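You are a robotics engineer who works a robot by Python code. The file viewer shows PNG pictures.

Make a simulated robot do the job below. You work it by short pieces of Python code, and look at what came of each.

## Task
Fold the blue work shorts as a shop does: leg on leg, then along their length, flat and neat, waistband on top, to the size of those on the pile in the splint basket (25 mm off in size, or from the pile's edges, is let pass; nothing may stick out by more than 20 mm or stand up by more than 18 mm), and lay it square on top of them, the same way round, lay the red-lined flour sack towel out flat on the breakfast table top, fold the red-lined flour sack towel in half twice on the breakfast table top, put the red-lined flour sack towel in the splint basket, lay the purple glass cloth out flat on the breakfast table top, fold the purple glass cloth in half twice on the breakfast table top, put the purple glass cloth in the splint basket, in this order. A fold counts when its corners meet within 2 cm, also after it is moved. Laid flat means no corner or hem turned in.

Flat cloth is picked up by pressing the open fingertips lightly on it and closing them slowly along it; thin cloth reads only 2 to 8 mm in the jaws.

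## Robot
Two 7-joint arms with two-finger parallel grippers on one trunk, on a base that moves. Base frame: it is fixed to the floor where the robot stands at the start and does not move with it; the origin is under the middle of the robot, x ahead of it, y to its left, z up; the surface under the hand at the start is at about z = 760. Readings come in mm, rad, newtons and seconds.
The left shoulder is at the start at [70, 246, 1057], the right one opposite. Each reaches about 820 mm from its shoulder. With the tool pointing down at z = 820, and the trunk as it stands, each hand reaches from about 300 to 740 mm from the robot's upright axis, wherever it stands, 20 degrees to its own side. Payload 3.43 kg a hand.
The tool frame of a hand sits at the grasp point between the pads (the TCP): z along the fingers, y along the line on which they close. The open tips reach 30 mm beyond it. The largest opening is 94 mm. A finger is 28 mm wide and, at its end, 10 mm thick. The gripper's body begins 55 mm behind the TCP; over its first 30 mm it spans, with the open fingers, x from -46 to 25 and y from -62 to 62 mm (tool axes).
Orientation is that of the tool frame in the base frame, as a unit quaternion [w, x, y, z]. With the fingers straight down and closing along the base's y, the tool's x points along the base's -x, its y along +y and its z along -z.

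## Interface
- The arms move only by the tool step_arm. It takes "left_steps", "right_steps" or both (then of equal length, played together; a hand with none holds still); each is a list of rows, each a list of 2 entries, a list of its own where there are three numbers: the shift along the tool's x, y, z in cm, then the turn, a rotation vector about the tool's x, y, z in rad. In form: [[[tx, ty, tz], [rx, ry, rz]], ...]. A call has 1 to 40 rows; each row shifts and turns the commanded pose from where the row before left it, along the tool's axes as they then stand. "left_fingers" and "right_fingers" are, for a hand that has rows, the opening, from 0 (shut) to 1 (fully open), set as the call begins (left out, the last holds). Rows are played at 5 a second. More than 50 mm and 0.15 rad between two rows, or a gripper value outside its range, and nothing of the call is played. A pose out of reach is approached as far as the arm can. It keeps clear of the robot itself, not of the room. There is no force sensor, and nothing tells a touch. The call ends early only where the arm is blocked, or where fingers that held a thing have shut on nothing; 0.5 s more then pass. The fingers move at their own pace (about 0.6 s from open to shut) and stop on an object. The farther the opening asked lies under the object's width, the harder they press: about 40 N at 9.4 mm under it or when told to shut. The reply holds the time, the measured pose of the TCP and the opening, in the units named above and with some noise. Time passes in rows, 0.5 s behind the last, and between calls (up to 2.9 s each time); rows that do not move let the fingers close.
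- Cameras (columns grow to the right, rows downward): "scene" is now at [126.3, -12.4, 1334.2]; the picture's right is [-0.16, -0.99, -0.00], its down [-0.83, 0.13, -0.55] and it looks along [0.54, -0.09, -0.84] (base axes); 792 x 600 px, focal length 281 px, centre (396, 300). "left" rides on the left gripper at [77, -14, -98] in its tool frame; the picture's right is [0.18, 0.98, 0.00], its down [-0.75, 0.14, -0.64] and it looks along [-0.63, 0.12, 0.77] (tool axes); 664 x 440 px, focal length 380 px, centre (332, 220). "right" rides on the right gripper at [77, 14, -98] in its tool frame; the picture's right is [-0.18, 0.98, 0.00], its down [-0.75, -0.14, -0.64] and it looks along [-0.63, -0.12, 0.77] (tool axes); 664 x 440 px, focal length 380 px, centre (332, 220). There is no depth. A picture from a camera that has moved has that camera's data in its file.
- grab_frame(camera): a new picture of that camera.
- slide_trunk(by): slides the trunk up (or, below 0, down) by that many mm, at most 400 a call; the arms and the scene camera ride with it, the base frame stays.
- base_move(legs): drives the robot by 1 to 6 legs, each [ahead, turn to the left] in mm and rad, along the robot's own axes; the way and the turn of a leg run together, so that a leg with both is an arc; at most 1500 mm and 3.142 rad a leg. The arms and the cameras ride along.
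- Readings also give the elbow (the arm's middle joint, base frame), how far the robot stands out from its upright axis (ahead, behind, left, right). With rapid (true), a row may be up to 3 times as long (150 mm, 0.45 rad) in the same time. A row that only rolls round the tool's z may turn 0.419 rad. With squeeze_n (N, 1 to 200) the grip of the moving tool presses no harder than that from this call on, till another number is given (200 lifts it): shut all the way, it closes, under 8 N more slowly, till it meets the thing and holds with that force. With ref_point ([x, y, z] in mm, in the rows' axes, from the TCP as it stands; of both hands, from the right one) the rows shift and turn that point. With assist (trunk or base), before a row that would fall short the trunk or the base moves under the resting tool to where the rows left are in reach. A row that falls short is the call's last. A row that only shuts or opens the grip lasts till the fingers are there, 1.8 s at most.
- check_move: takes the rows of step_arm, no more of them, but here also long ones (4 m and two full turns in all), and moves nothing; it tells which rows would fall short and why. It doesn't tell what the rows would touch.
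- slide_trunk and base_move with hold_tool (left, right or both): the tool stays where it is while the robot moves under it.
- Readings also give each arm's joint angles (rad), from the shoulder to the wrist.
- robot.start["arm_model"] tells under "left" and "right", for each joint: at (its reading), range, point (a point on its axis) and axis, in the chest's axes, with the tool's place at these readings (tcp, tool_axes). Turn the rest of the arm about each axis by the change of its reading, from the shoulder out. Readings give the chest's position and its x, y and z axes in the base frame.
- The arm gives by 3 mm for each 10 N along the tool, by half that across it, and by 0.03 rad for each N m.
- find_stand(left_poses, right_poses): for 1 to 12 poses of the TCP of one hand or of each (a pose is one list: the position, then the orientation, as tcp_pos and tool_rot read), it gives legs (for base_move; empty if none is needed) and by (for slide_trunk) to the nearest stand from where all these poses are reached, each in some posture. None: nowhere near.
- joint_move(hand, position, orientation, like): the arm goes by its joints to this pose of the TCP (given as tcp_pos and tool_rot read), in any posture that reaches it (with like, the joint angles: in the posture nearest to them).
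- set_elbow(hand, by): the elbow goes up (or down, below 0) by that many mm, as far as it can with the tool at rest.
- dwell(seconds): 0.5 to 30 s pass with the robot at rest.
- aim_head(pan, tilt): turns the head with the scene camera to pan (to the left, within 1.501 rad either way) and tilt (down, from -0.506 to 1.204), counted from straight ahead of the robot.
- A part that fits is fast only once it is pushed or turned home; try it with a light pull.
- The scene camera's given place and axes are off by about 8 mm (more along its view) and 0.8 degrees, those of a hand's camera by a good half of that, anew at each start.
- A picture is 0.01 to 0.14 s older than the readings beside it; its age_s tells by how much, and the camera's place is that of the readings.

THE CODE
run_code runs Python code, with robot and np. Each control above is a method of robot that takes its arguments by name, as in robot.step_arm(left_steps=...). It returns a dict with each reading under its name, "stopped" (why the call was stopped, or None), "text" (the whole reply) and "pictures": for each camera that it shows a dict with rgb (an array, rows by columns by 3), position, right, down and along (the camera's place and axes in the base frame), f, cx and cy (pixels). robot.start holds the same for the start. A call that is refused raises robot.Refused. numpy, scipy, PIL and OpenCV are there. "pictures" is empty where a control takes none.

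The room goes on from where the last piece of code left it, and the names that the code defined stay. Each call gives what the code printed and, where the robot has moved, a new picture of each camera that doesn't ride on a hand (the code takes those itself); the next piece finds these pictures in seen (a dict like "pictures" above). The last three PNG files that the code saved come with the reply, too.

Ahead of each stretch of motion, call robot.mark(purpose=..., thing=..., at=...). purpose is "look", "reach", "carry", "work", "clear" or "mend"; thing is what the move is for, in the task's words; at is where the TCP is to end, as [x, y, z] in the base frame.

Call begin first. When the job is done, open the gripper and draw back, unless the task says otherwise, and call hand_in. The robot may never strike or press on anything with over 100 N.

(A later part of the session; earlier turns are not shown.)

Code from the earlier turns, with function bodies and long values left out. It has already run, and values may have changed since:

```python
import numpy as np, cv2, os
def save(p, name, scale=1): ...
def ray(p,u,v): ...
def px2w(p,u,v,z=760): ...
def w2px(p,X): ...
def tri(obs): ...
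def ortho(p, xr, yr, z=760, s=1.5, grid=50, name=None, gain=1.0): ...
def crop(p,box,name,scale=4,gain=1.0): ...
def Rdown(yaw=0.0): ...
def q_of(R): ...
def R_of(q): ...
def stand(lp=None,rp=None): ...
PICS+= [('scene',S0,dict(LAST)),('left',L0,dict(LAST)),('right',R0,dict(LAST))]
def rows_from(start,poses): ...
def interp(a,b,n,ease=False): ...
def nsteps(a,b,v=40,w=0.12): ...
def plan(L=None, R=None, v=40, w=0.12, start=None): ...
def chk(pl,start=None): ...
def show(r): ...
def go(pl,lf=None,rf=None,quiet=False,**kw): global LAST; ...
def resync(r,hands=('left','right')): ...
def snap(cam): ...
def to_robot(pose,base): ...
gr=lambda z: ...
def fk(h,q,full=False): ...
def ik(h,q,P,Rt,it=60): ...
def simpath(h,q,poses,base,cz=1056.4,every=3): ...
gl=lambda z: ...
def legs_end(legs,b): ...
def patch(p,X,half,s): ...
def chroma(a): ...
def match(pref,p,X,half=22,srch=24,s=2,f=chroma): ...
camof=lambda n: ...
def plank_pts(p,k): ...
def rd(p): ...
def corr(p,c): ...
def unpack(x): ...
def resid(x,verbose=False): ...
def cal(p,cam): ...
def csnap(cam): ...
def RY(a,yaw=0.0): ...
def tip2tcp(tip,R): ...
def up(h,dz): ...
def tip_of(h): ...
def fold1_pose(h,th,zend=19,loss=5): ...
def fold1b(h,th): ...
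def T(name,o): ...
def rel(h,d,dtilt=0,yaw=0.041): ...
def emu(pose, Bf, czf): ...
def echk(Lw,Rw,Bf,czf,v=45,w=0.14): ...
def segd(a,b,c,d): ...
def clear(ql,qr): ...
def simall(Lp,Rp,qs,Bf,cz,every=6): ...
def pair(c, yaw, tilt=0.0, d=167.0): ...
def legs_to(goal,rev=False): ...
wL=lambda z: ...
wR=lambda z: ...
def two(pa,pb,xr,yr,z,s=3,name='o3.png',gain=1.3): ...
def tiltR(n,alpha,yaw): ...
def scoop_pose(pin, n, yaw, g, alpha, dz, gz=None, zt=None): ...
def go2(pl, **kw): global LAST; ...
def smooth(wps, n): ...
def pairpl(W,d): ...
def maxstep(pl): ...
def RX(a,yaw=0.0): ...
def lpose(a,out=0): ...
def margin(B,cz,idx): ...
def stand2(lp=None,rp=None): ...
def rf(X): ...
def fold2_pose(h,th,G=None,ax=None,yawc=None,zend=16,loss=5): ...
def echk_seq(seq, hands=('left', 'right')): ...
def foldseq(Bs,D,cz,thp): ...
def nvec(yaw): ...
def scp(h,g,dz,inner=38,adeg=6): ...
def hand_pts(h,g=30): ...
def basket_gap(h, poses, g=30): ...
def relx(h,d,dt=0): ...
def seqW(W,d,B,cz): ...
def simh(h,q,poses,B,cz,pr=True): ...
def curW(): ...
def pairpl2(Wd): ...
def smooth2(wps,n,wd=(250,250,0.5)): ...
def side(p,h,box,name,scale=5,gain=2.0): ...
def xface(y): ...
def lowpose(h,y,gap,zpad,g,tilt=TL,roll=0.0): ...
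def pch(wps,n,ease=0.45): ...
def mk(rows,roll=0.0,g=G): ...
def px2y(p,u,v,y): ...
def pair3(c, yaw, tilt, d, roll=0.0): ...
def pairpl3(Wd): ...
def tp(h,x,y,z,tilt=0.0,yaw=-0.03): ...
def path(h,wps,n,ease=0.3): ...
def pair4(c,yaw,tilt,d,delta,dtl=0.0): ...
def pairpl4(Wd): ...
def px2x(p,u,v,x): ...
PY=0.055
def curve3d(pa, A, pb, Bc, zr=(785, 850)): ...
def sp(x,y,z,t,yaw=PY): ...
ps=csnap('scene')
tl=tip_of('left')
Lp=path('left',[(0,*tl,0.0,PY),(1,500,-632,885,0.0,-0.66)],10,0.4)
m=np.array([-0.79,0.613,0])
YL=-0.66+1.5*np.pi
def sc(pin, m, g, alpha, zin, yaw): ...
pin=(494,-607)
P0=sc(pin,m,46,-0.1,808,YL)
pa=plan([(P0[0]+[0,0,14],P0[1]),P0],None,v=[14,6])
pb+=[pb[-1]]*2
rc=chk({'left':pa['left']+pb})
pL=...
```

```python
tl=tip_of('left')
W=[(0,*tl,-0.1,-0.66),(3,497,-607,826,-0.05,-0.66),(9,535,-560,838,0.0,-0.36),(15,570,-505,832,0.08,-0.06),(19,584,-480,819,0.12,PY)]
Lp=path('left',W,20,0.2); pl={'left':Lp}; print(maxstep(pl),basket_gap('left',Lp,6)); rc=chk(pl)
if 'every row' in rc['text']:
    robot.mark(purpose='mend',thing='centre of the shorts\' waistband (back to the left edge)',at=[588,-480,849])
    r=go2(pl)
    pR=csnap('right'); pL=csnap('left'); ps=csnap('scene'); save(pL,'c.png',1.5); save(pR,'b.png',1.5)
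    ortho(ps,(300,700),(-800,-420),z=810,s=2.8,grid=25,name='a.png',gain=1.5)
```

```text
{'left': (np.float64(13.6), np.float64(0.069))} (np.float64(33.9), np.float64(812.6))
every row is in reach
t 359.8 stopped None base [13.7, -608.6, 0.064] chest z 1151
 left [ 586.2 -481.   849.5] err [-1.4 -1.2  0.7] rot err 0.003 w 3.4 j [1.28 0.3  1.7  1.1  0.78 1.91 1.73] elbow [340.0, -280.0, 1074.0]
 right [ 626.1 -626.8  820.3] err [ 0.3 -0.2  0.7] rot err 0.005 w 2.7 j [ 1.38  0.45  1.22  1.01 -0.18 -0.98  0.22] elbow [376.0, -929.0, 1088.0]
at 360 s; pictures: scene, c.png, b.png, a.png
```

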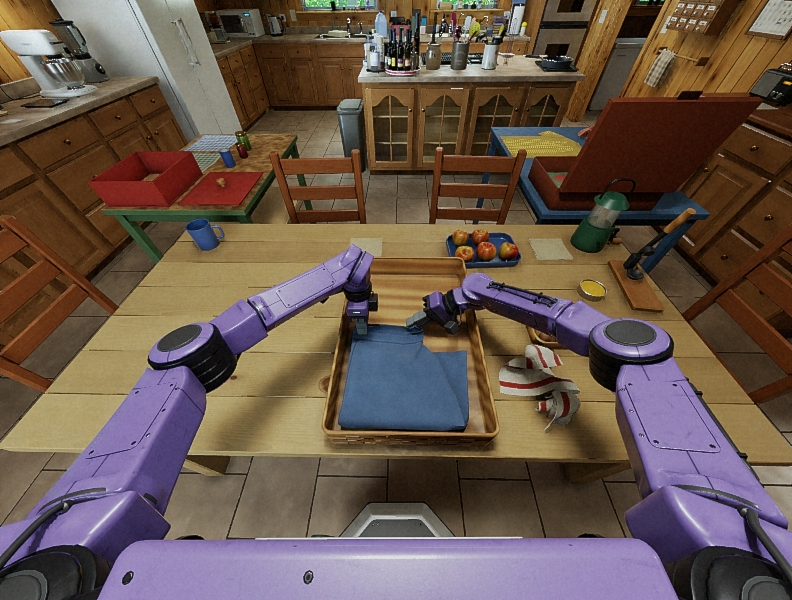

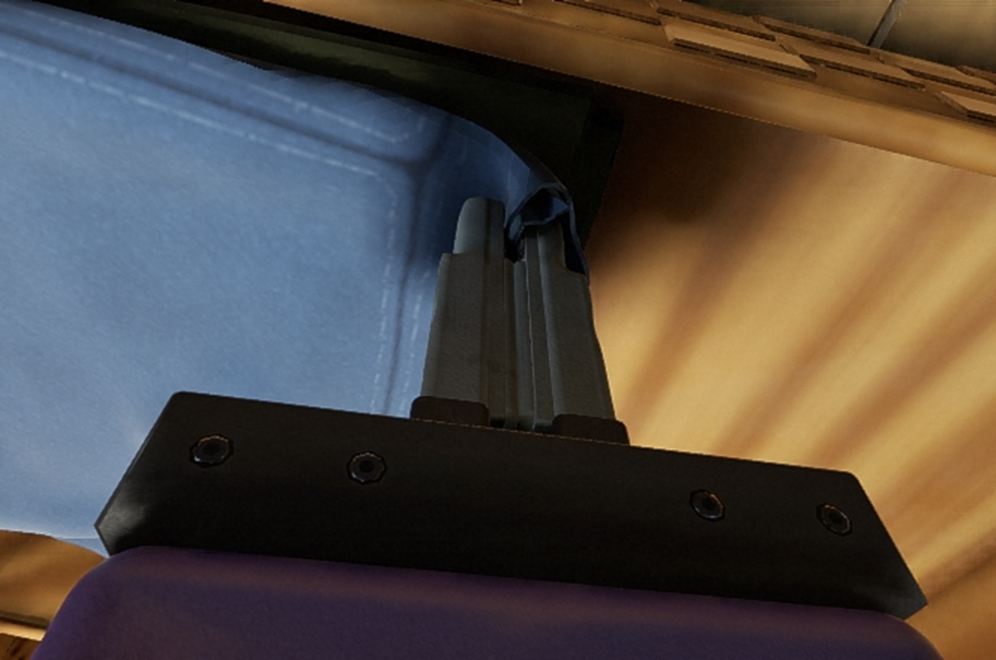

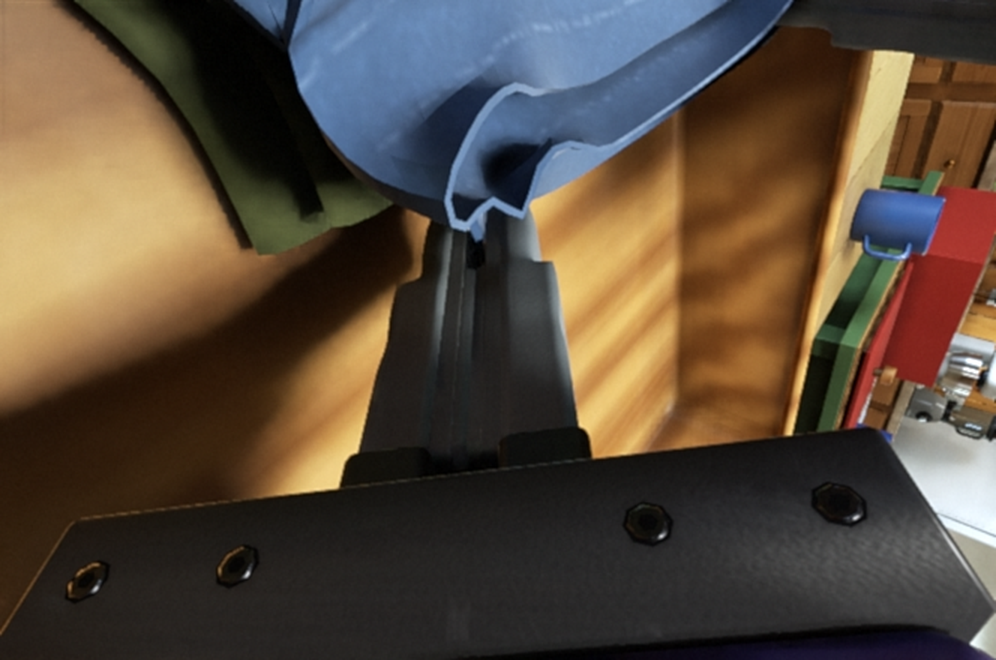

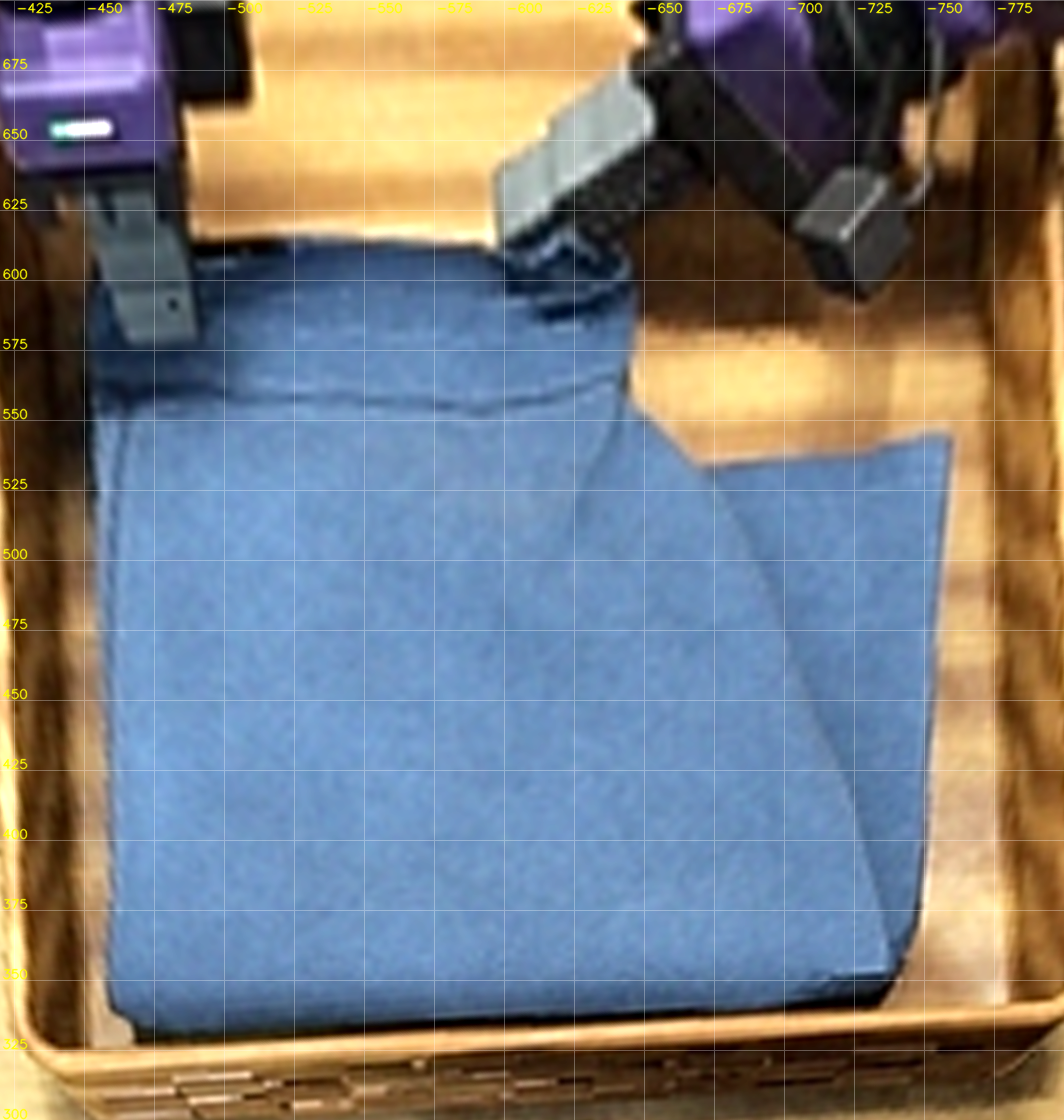

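```python
tl=tip_of('left')
Lp=path('left',[(0,*tl,0.12,PY),(2,585,-480,815,0.12,PY),(3,586,-480,815,0.12,PY),(6,596,-479,842,0.12,PY),(11,588,-474,868,0.0,PY),(20,580,-470,872,-0.05,PY)],22,0)
W=[(0,624.5,-603.5,800.5,0.88,PY),(2.5,624.5,-603.5,800.5,0.88,PY),(6,632,-636,820,0.85,PY),(9,634,-652,850,0.68,PY+0.15),(14,612,-648,872,0.3,PY+0.8),(20,585,-640,872,0.0,PY+np.pi/2)]
Rp=[sp(*w) for w in pch(W,22,0)]
pl={'left':Lp,'right':Rp}; print(maxstep(pl),basket_gap('right',Rp,20),basket_gap('left',Lp,20)); rc=chk(pl)
if 'every row' in rc['text']:
    robot.mark(purpose='clear',thing='folded blue work shorts',at=[585,-640,902])
    r=go2(pl,lf=16/94,rf=18/94,squeeze_n=200)
    pR=csnap('right'); pL=csnap('left'); ps=csnap('scene'); crop(pL,(200,0,520,240),'c.png',3,1.6); crop(pR,(180,0,500,240),'b.png',3,1.6)
    crop(ps,(335,310,480,440),'a.png',7,1.6)
```

```text
{'left': (np.float64(11.2), np.float64(0.03)), 'right': (np.float64(12.9), np.float64(0.154))} (np.float64(17.4), np.float64(786.6)) (np.float64(32.2), np.float64(812.8))
every row is in reach
Traceback (most recent call last):
  File "code151", line 8, in <module>
    r=go2(pl,lf=16/94,rf=18/94,squeeze_n=200)
  File "code37", line 10, in go2
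    r=robot.step_arm(**a,**{k:v for k,v in kw.items() if k not in('lf','rf')}); LAST=r
Refused: row 14 steps farther than a row can; nothing moved
at 360 s; pictures: scene
```

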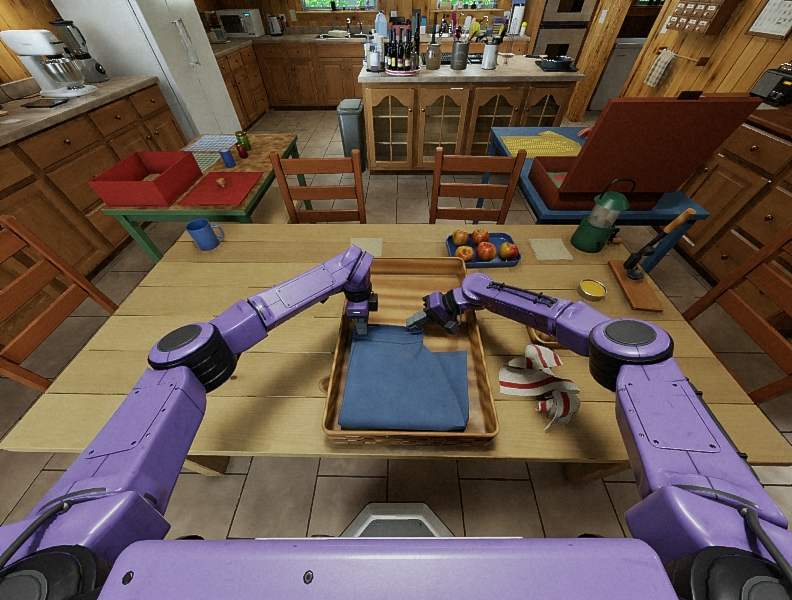

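```python
print(tip_of('left'),tip_of('right'))
```

```text
[ 584. -480.  819.] [ 624.5 -603.5  800.5]
at 360 s; pictures: none, as the robot has not moved
```

```python
n=22
tl=(584,-480,819)
Lp=path('left',[(0,*tl,0.12,PY),(2,585,-480,815,0.12,PY),(3.5,586,-480,815,0.12,PY),(6.5,596,-479,842,0.12,PY),(11,588,-474,868,0,PY),(20,580,-470,872,-0.05,PY)],n,0)
Rp=[sp(*w) for w in pch([(0,624.5,-603.5,800.5,0.88,PY),(2.5,624.5,-603.5,800.5,0.88,PY),(6,632,-636,820,0.85,PY),(9,634,-652,850,0.68,PY+0.15),(14,612,-648,872,0.3,PY+0.8),(20,585,-640,872,0,PY+np.pi/2)],n,0)]
pl={'left':Lp,'right':Rp}
print(maxstep(pl)); r=chk(pl)
```

```text
{'left': (np.float64(11.2), np.float64(0.033)), 'right': (np.float64(12.9), np.float64(0.154))}
every row is in reach
at 360 s; pictures: scene
```

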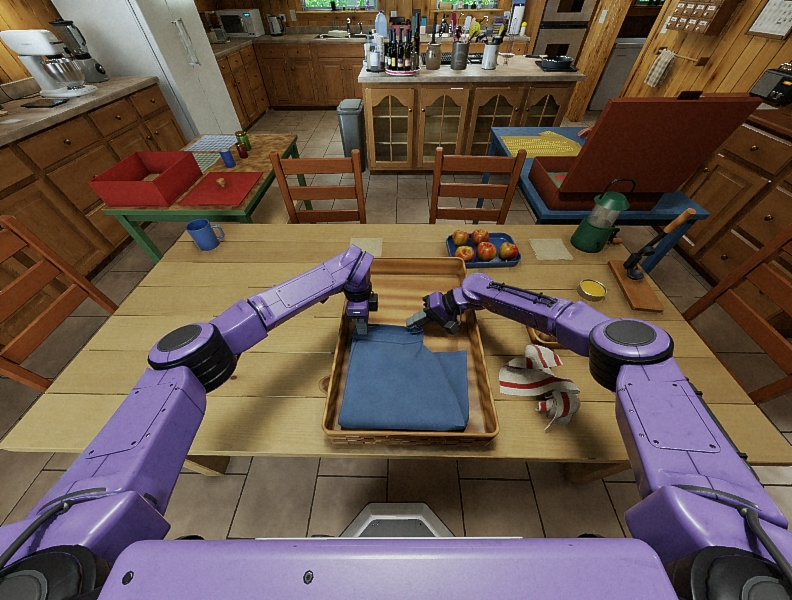

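```python
n=26
Lp=path('left',[(0,*tl,0.12,PY),(2,585,-480,815,0.12,PY),(3.5,586,-480,815,0.12,PY),(6.5,596,-479,842,0.12,PY),(11,588,-474,868,0,PY),(20,580,-470,872,-0.05,PY)],n,0)
Rp=[sp(*w) for w in pch([(0,624.5,-603.5,800.5,0.88,PY),(2.5,624.5,-603.5,800.5,0.88,PY),(6,632,-636,820,0.85,PY),(9,634,-652,850,0.68,PY+0.15),(14,612,-648,872,0.3,PY+0.8),(20,585,-640,872,0,PY+np.pi/2)],n,0)]
pl={'left':Lp,'right':Rp}
ms=maxstep(pl); print(ms)
if ms['right'][1]<0.149:
    robot.mark(purpose='clear',thing='blue work shorts',at=[585,-640,902])
    r=go2(pl,lf=16/94,rf=18/94,squeeze_n=200)
    ps=csnap('scene'); pL=csnap('left'); pR=csnap('right')
    save(pL,'L.png',1.5); save(pR,'R.png',1.5)
    ortho(ps,(280,720),(-830,-380),z=810,s=2.2,name='o.png',gain=1.3)
```

```text
{'left': (np.float64(9.6), np.float64(0.029)), 'right': (np.float64(11.0), np.float64(0.13))}
t 365.7 stopped None base [13.7, -608.6, 0.064] chest z 1150
 left [ 577.7 -471.1  902.7] err [-0.8 -1.   0.7] rot err 0.002 w 16.3 j [1.32 0.46 1.75 1.41 0.68 1.91 1.87] elbow [328.0, -237.0, 1089.0]
 right [ 585.2 -640.4  903.1] err [ 0.2 -0.4  1.1] rot err 0.003 w 17.7 j [ 1.83  0.28  1.01  1.34 -0.79 -1.4  -0.25] elbow [386.0, -885.0, 1210.0]
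at 366 s; pictures: scene, L.png, R.png, o.png
```

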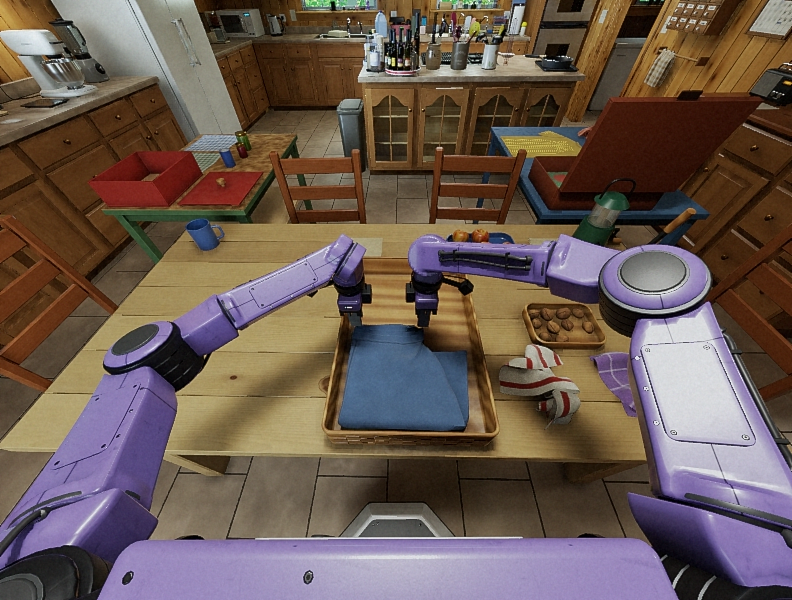

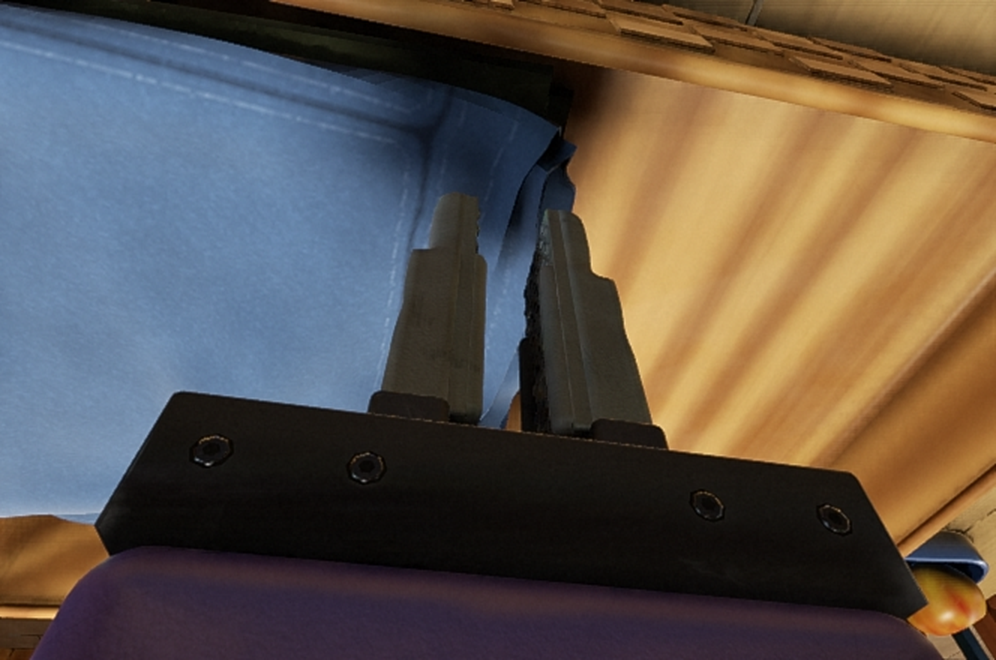

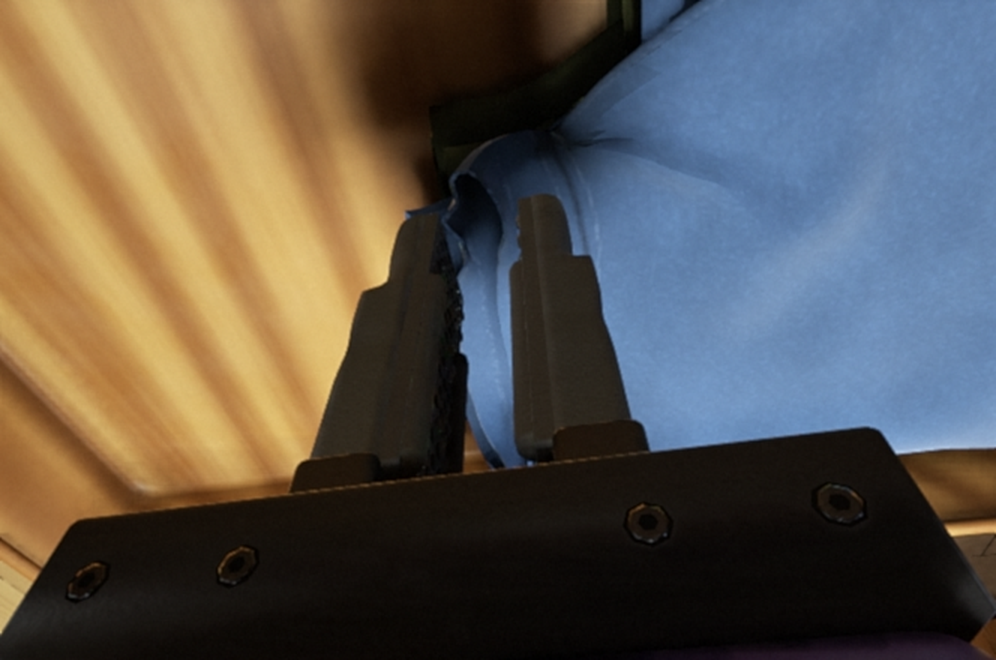

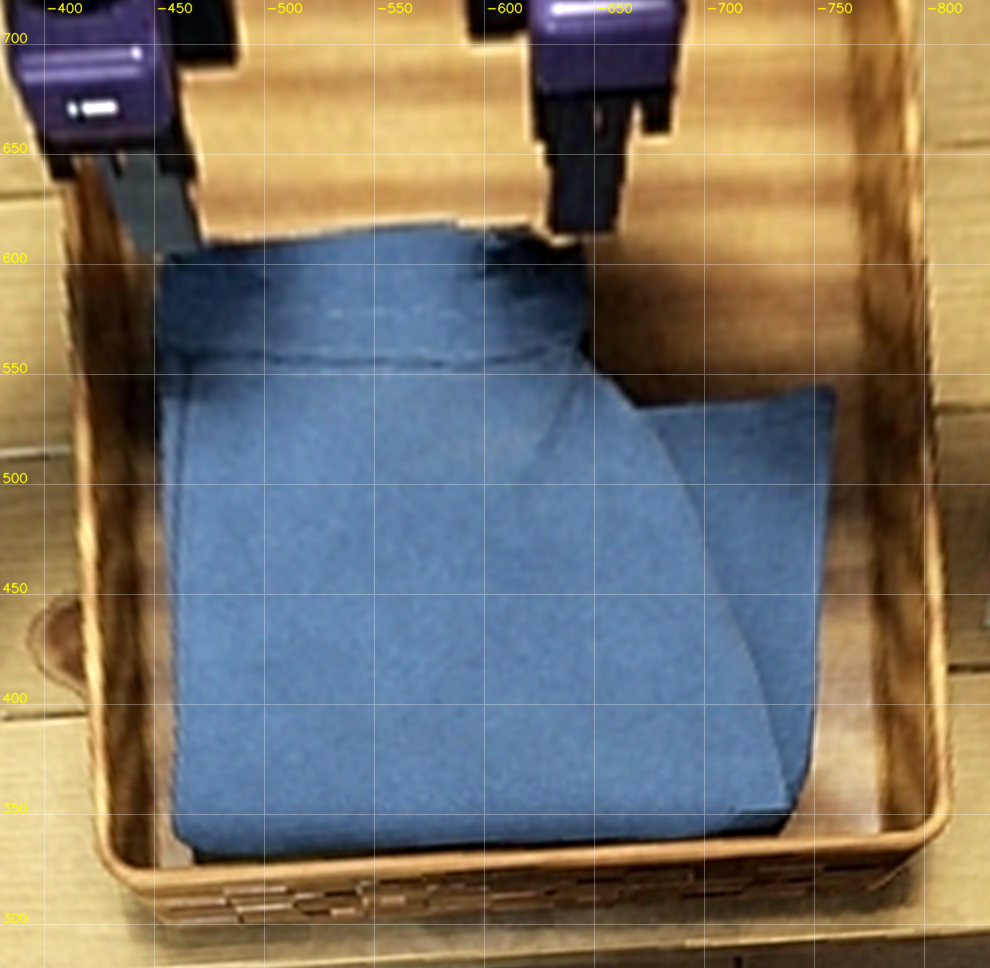

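```python
print(tip_of('left'),tip_of('right'))
ps=csnap('scene'); pL=csnap('left'); pR=csnap('right')
crop(pR,(240,50,440,330),'R.png',4,2.0)
crop(pL,(270,40,430,300),'L.png',4,2.0)
crop(ps,(335,305,475,375),'S.png',8,1.6)
```

```text
[ 580. -470.  872.] [ 585. -640.  872.]
at 366 s; pictures: R.png, L.png, S.png
```

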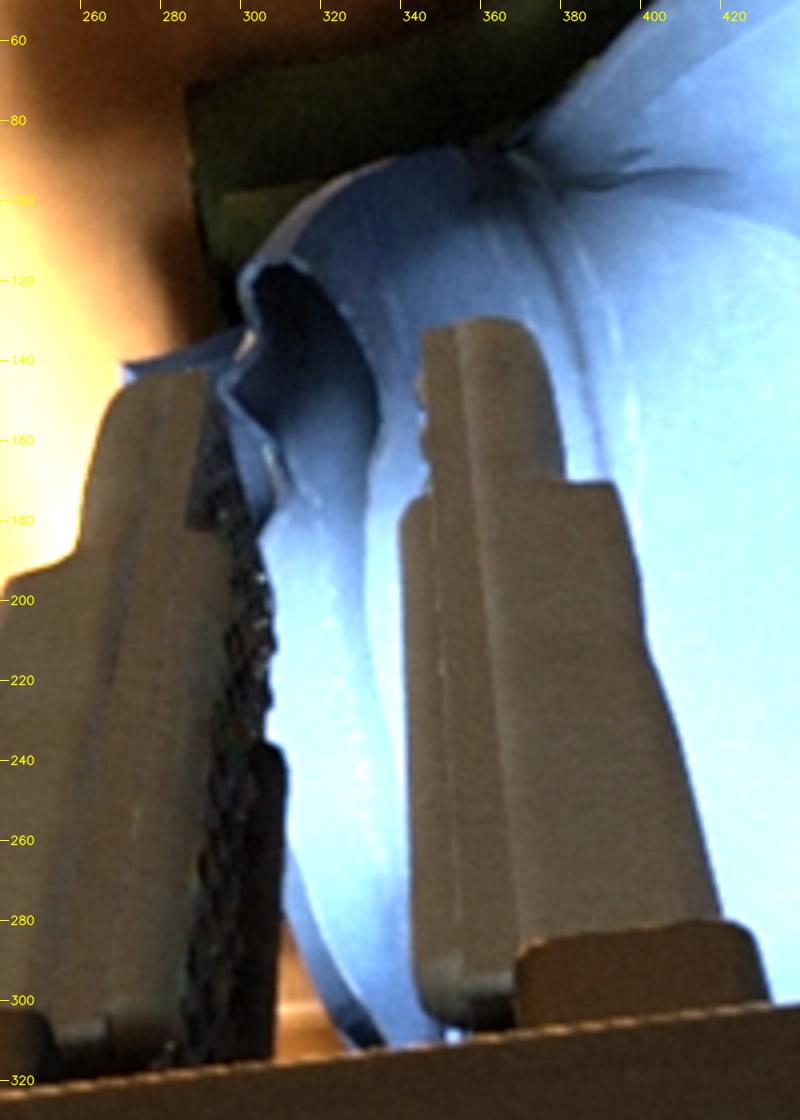

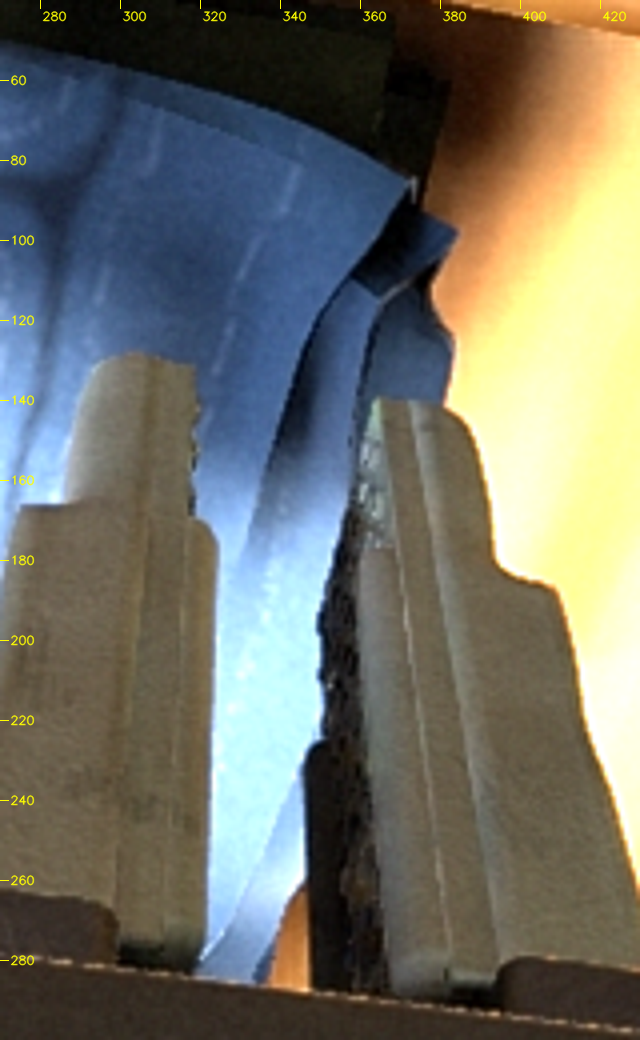

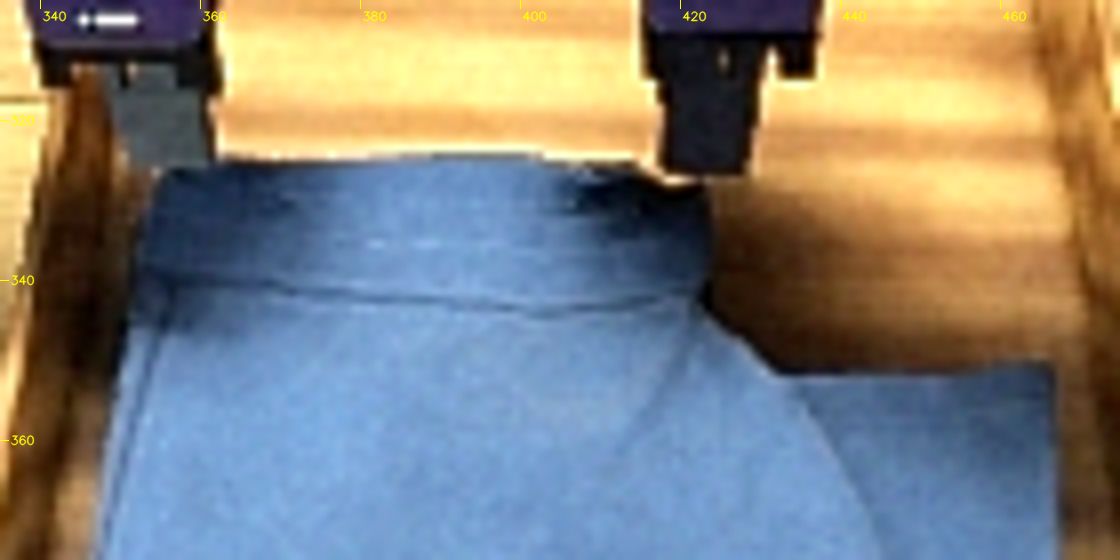

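```python
print(np.round(pR['position']),np.round(pL['position']),np.round(ps['position']))
for nm,(u,v) in {'corner':(303,118),'peak':(334,155),'mid':(330,200),'under':(271,142),'knee':(365,88),'pilecorner':(287,72)}.items():
    print(nm,[np.round(px2w(pR,u,v,z)).tolist() for z in (797,805,815,825,835)])
for nm,(u,v) in {'c':(423,329),'p':(418,328.5),'m':(412,326),'knee':(423,341)}.items():
    print(nm,[np.round(px2w(ps,u,v,z)).tolist() for z in (797,805,815,825,835)])
for nm,(u,v) in {'c':(373,85),'p':(347,122),'u':(384,98),'u2':(383,125)}.items():
    print(nm,[np.round(px2w(pL,u,v,z)).tolist() for z in (797,805,815,825,835)])
print([np.round(px2w(ps,355.5,326.5,z)).tolist() for z in (797,805,815,825,835)])
T('cornerR',[(pR,303,118),(ps,423,329)]);T('cornerL',[(pL,373,85),(ps,355.5,326.5)])
```

```text
[ 573. -717.  996.] [ 552. -391. 1004.] [ 146. -607. 1453.]
corner [[601.0, -629.0, 797.0], [600.0, -632.0, 805.0], [599.0, -637.0, 815.0], [597.0, -641.0, 825.0], [596.0, -646.0, 835.0]]
peak [[587.0, -603.0, 797.0], [587.0, -608.0, 805.0], [586.0, -613.0, 815.0], [585.0, -619.0, 825.0], [584.0, -625.0, 835.0]]
mid [[594.0, -570.0, 797.0], [593.0, -576.0, 805.0], [592.0, -584.0, 815.0], [591.0, -591.0, 825.0], [590.0, -598.0, 835.0]]
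under [[622.0, -616.0, 797.0], [620.0, -620.0, 805.0], [618.0, -626.0, 815.0], [615.0, -631.0, 825.0], [613.0, -636.0, 835.0]]
knee [[566.0, -641.0, 797.0], [566.0, -644.0, 805.0], [567.0, -648.0, 815.0], [567.0, -652.0, 825.0], [567.0, -656.0, 835.0]]
pilecorner [[605.0, -654.0, 797.0], [604.0, -657.0, 805.0], [602.0, -660.0, 815.0], [601.0, -663.0, 825.0], [599.0, -666.0, 835.0]]
c [[616.0, -646.0, 797.0], [610.0, -645.0, 805.0], [603.0, -645.0, 815.0], [596.0, -644.0, 825.0], [588.0, -643.0, 835.0]]
p [[616.0, -631.0, 797.0], [611.0, -631.0, 805.0], [604.0, -631.0, 815.0], [596.0, -630.0, 825.0], [589.0, -630.0, 835.0]]
m [[624.0, -614.0, 797.0], [618.0, -614.0, 805.0], [611.0, -614.0, 815.0], [604.0, -614.0, 825.0], [596.0, -614.0, 835.0]]
knee [[575.0, -646.0, 797.0], [570.0, -645.0, 805.0], [563.0, -645.0, 815.0], [557.0, -644.0, 825.0], [550.0, -644.0, 835.0]]
c [[602.0, -460.0, 797.0], [600.0, -458.0, 805.0], [598.0, -454.0, 815.0], [595.0, -451.0, 825.0], [593.0, -447.0, 835.0]]
p [[594.0, -485.0, 797.0], [592.0, -481.0, 805.0], [590.0, -476.0, 815.0], [588.0, -472.0, 825.0], [586.0, -467.0, 835.0]]
u [[611.0, -466.0, 797.0], [608.0, -463.0, 805.0], [606.0, -459.0, 815.0], [603.0, -456.0, 825.0], [600.0, -452.0, 835.0]]
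u2 [[615.0, -482.0, 797.0], [613.0, -478.0, 805.0], [610.0, -474.0, 815.0], [607.0, -470.0, 825.0], [604.0, -465.0, 835.0]]
[[612.0, -451.0, 797.0], [606.0, -453.0, 805.0], [599.0, -456.0, 815.0], [592.0, -458.0, 825.0], [585.0, -460.0, 835.0]]
cornerR [ 596.2 -642.8  826. ] [1.5 1.5]
cornerL [ 598.8 -455.1  814.4] [1. 1.]
at 366 s; pictures: none, as the robot has not moved
```

```python
n=14
Lp=path('left',[(0,580,-470,872,-0.05,PY),(5,576,-474,832,0,PY),(8,583,-475,812,0,PY),(10,589,-475,805,0,PY),(12,590,-475,803,0,PY)],n,0.2)
Rp=path('right',[(0,585,-640,872,0,PY),(5,572,-630,828,0,PY),(8,584,-629,810,0,PY),(10,593,-630,803.5,0,PY),(12,595,-630,801.5,0,PY)],n,0.2)
pl={'left':Lp,'right':Rp}
ms=maxstep(pl); print(ms); r=chk(pl)
if 'every row' in r['text'] and ms['right'][1]<0.149:
    robot.mark(purpose='work',thing='blue work shorts',at=[595,-630,831])
    r=go2(pl,lf=0,rf=0,squeeze_n=200)
    ps=csnap('scene'); pL=csnap('left'); pR=csnap('right')
    save(pL,'L.png',1.5); save(pR,'R.png',1.5)
```

```text
{'left': (np.float64(7.2), np.float64(0.011)), 'right': (np.float64(8.8), np.float64(0.0))}
every row is in reach
t 368.8 stopped None base [13.7, -608.6, 0.064] chest z 1150
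 left [ 587.7 -475.8  836.1] err [-2.3 -0.8  3.1] rot err 0.005 w 0.0 j [1.23 0.36 1.73 1.22 0.69 1.8  1.84] elbow [331.0, -263.0, 1060.0]
 right [ 594.6 -630.3  833.7] err [-0.4 -0.3  2.2] rot err 0.003 w 0.0 j [ 1.68  0.19  0.99  1.18 -0.87 -1.3  -0.32] elbow [394.0, -859.0, 1164.0]
at 369 s; pictures: scene, L.png, R.png
```

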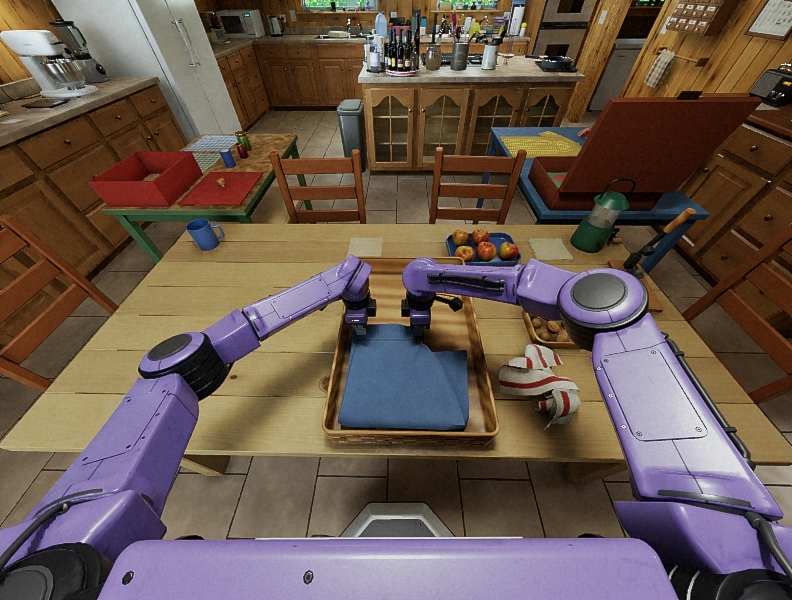

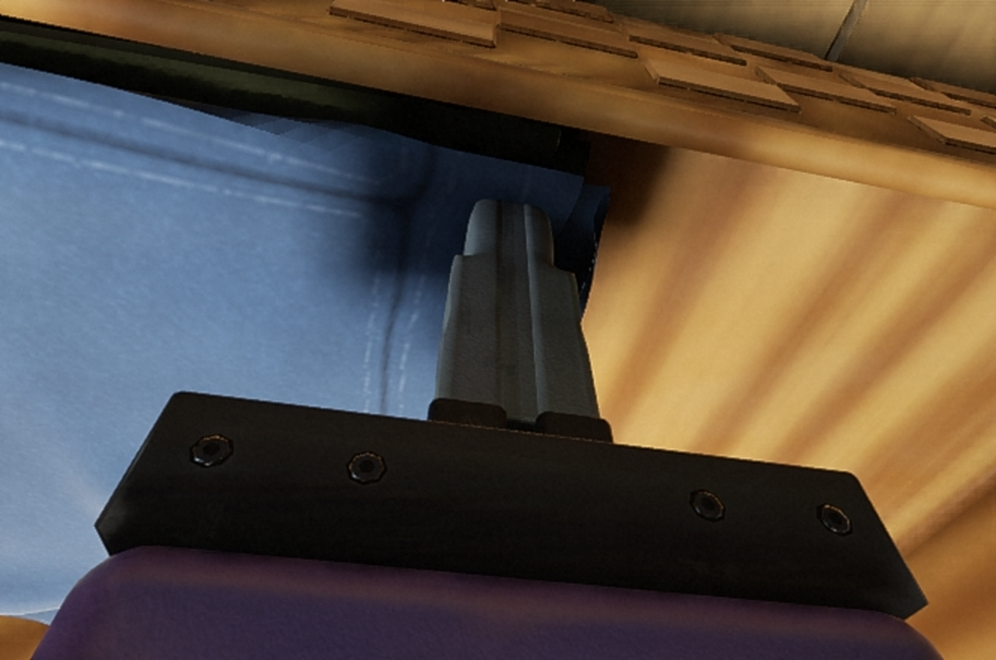

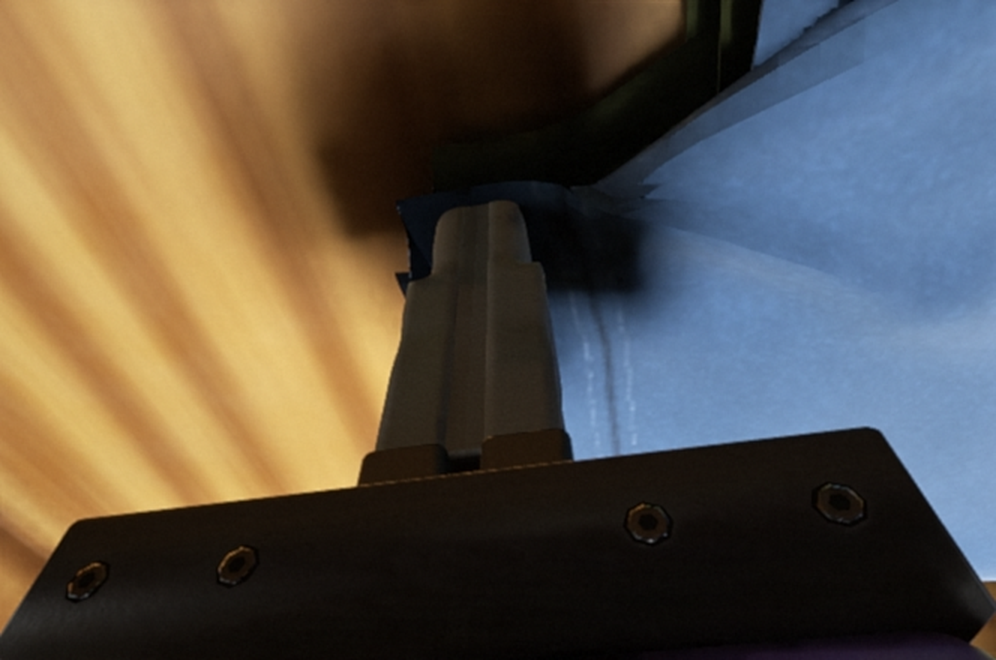

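```python
r=robot.dwell(seconds=12); LAST=r
n=7
Lp=path('left',[(0,590,-475,803,0,PY),(2,591,-475,818,0,PY),(7,600,-470,885,-0.05,PY)],n,0.3)
Rp=path('right',[(0,595,-630,801.5,0,PY),(2,596,-630,818,0,PY),(7,625,-680,890,0,PY)],n,0.3)
pl={'left':Lp,'right':Rp}
ms=maxstep(pl); print(ms); r=chk(pl)
if 'every row' in r['text'] and ms['right'][1]<0.149:
    robot.mark(purpose='clear',thing='blue work shorts',at=[625,-680,920])
    r=go2(pl)
    ps=csnap('scene'); pL=csnap('left'); pR=csnap('right')
    save(pL,'L.png',1.5); save(pR,'R.png',1.5); crop(ps,(335,305,475,375),'S.png',8,1.6)
```

```text
{'left': (np.float64(15.4), np.float64(0.014)), 'right': (np.float64(23.0), np.float64(0.0))}
every row is in reach
t 382.8 stopped None base [13.7, -608.6, 0.064] chest z 1150
 left [ 598.2 -470.8  916. ] err [-0.3 -0.7  1. ] rot err 0.005 w 0.0 j [1.37 0.41 1.74 1.3  0.71 1.92 1.82] elbow [336.0, -250.0, 1099.0]
 right [ 624.5 -680.6  921.2] err [-0.5 -0.6  1.2] rot err 0.003 w 0.0 j [ 1.82  0.33  1.04  1.21 -0.75 -1.49 -0.37] elbow [385.0, -897.0, 1204.0]
at 383 s; pictures: scene, L.png, R.png, S.png
```

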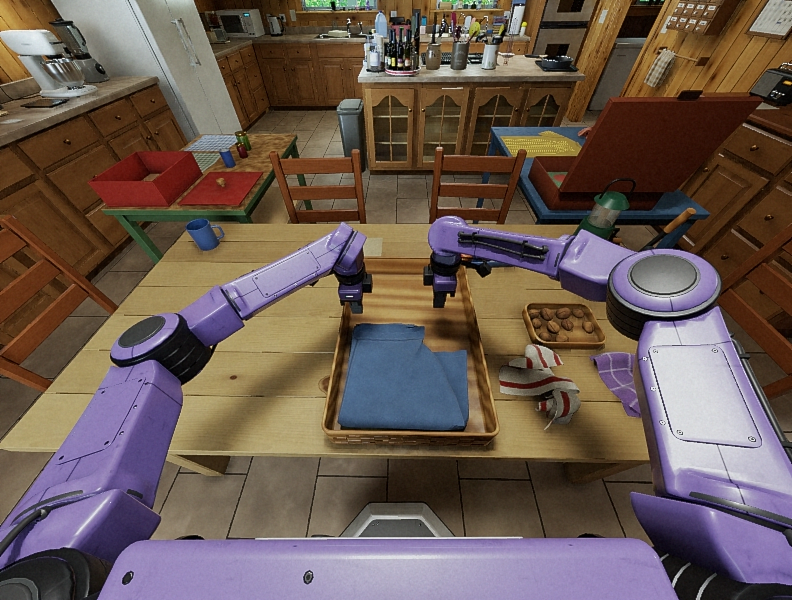

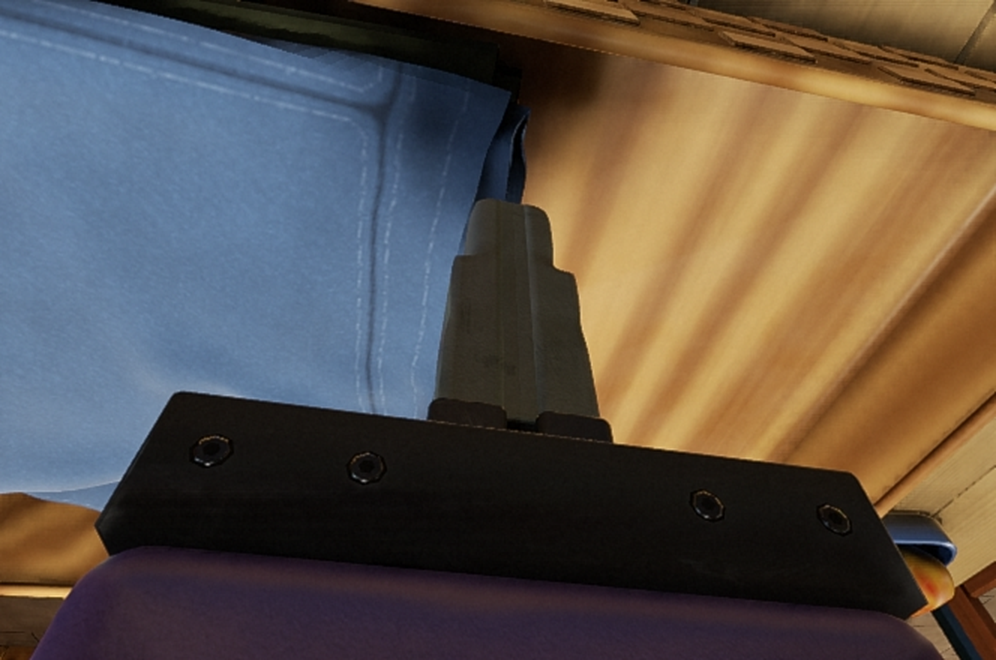

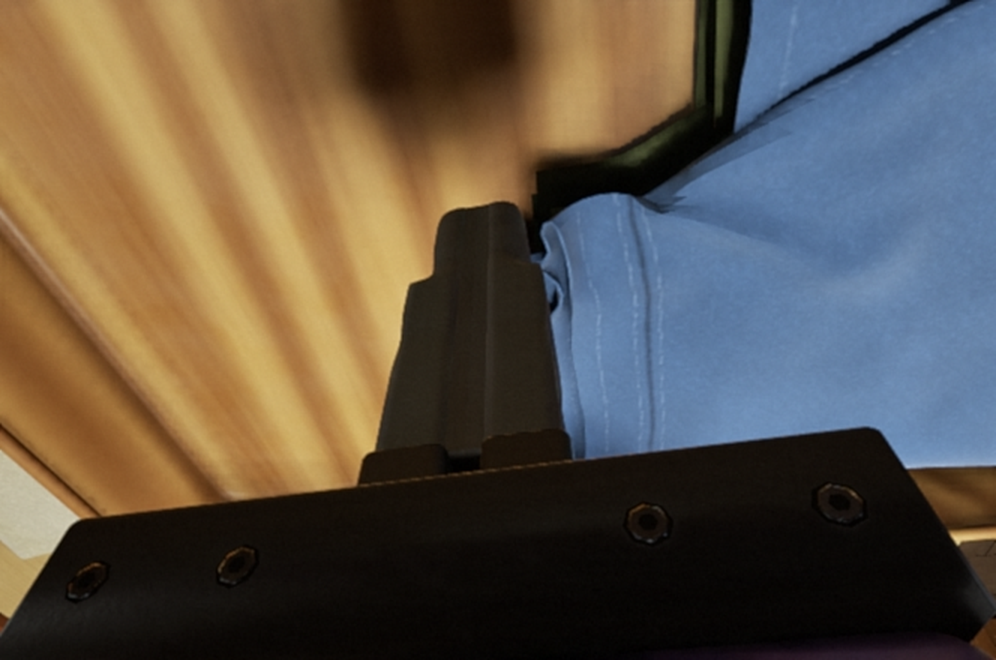

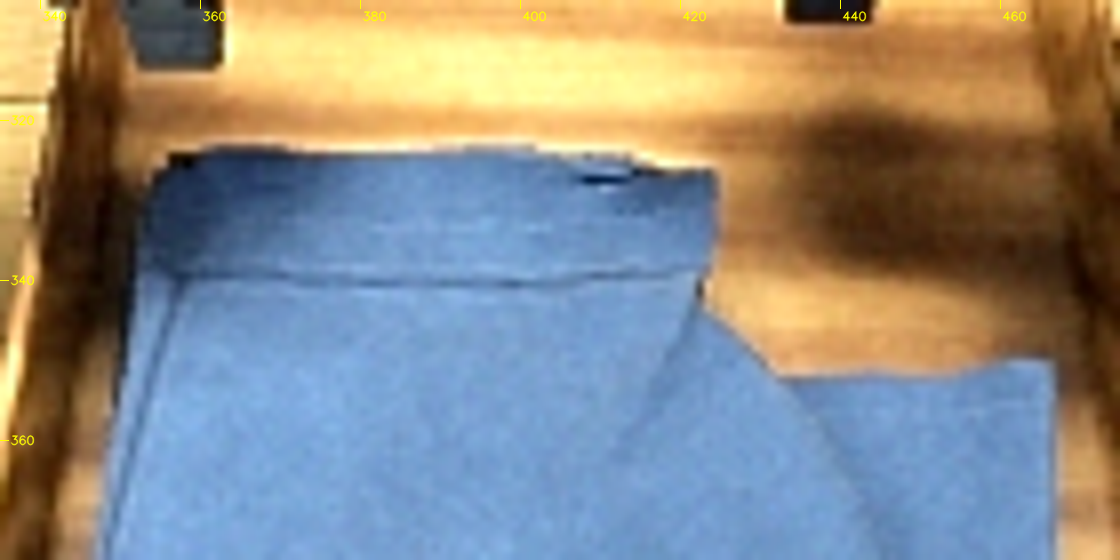

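```python
crop(pR,(330,90,520,310),'R.png',5,1.6)
crop(ps,(395,315,445,365),'S.png',16,1.6)
PICS['shortsR_383']=pR; PICS['shortsS_383']=ps; PICS['shortsL_383']=pL
print(np.round(pR['position']))
```

```text
Traceback (most recent call last):
  File "code159", line 3, in <module>
    PICS['shortsR_383']=pR; PICS['shortsS_383']=ps; PICS['shortsL_383']=pL
    ~~~~^^^^^^^^^^^^^^^
TypeError: list indices must be integers or slices, not str
at 383 s; pictures: R.png, S.png
```

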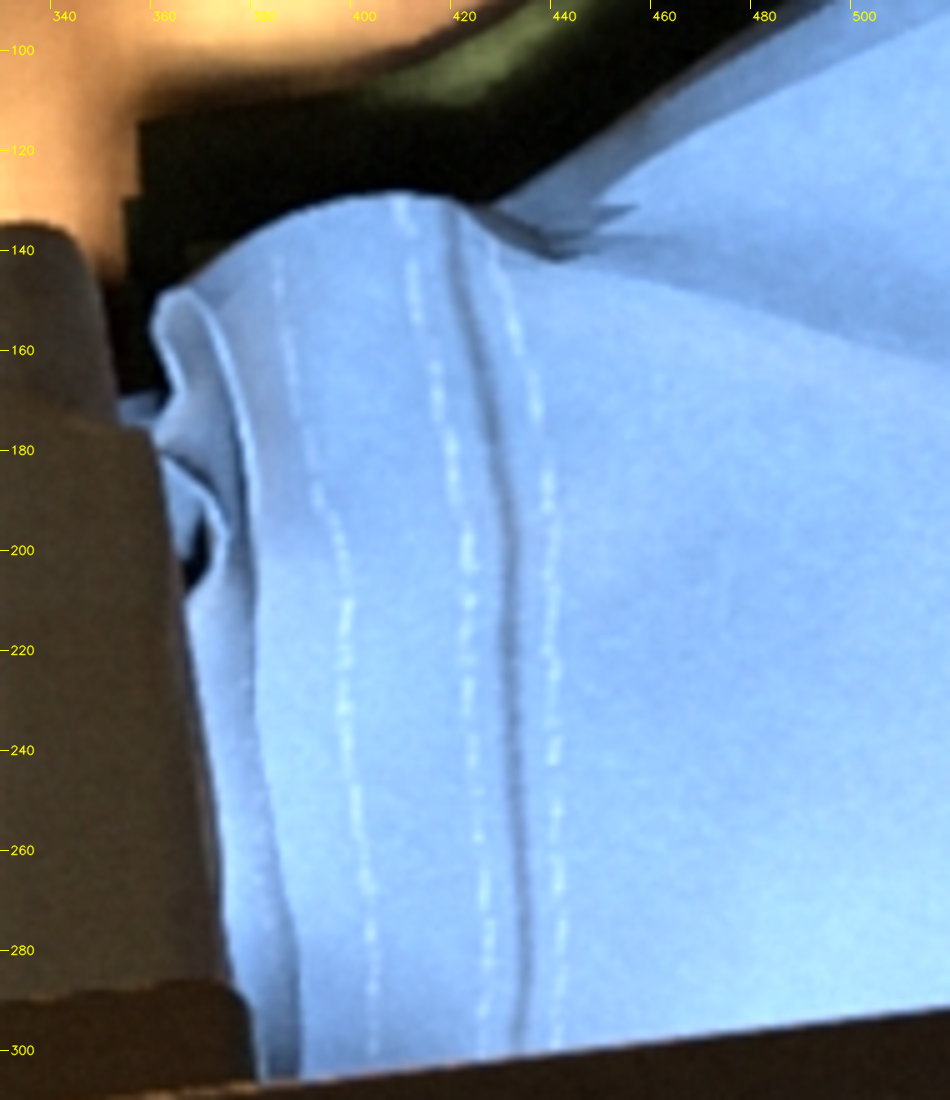

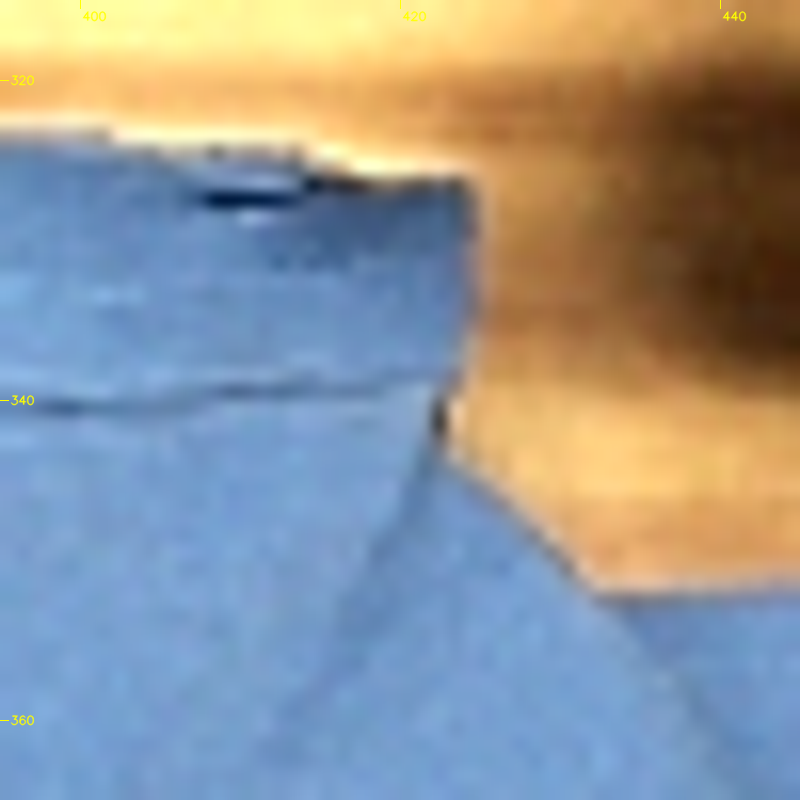

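```python
print(np.round(pR['position']))
T('corner',[(pR,365,148.5),(ps,424.3,326.3)])
T('seam end',[(pR,420,130),(ps,423.3,338.2)])
T('ridge end',[(pR,440,141),(ps,421.8,342)])
for nm,(u,v) in {'corner':(365,148.5),'e1':(378,172),'e2':(381,195),'e3':(381,235),'e4':(389,280),'in':(374,195)}.items():
    print(nm,[ (np.round(px2w(pR,u,v,z)).tolist(),np.round(w2px(ps,px2w(pR,u,v,z))[0],1).tolist()) for z in (810,818,826)])
```

```text
[ 613. -757. 1014.]
corner [ 608.2 -647.9  820.1] [0. 0.]
seam end [ 575.7 -647.4  807.7] [1.7 1.7]
ridge end [ 563.3 -641.7  809.9] [0.3 0.3]
corner [([608.0, -642.0, 810.0], [422.0, 328.4]), ([608.0, -647.0, 818.0], [423.8, 326.7]), ([608.0, -651.0, 826.0], [425.7, 325.1])]
e1 [([601.0, -624.0, 810.0], [415.6, 330.1]), ([602.0, -630.0, 818.0], [417.7, 328.4]), ([602.0, -635.0, 826.0], [419.7, 326.6])]
e2 [([600.0, -606.0, 810.0], [409.1, 330.0]), ([601.0, -612.0, 818.0], [411.3, 328.3]), ([601.0, -618.0, 826.0], [413.6, 326.6])]
e3 [([602.0, -571.0, 810.0], [396.4, 328.9]), ([602.0, -578.0, 818.0], [399.0, 327.2]), ([603.0, -585.0, 826.0], [401.7, 325.5])]
e4 [([598.0, -521.0, 810.0], [378.7, 329.1]), ([598.0, -530.0, 818.0], [381.9, 327.5]), ([599.0, -540.0, 826.0], [385.1, 325.8])]
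in [([605.0, -607.0, 810.0], [409.4, 328.7]), ([605.0, -613.0, 818.0], [411.6, 327.0]), ([605.0, -619.0, 826.0], [413.8, 325.4])]
at 383 s; pictures: none, as the robot has not moved
```

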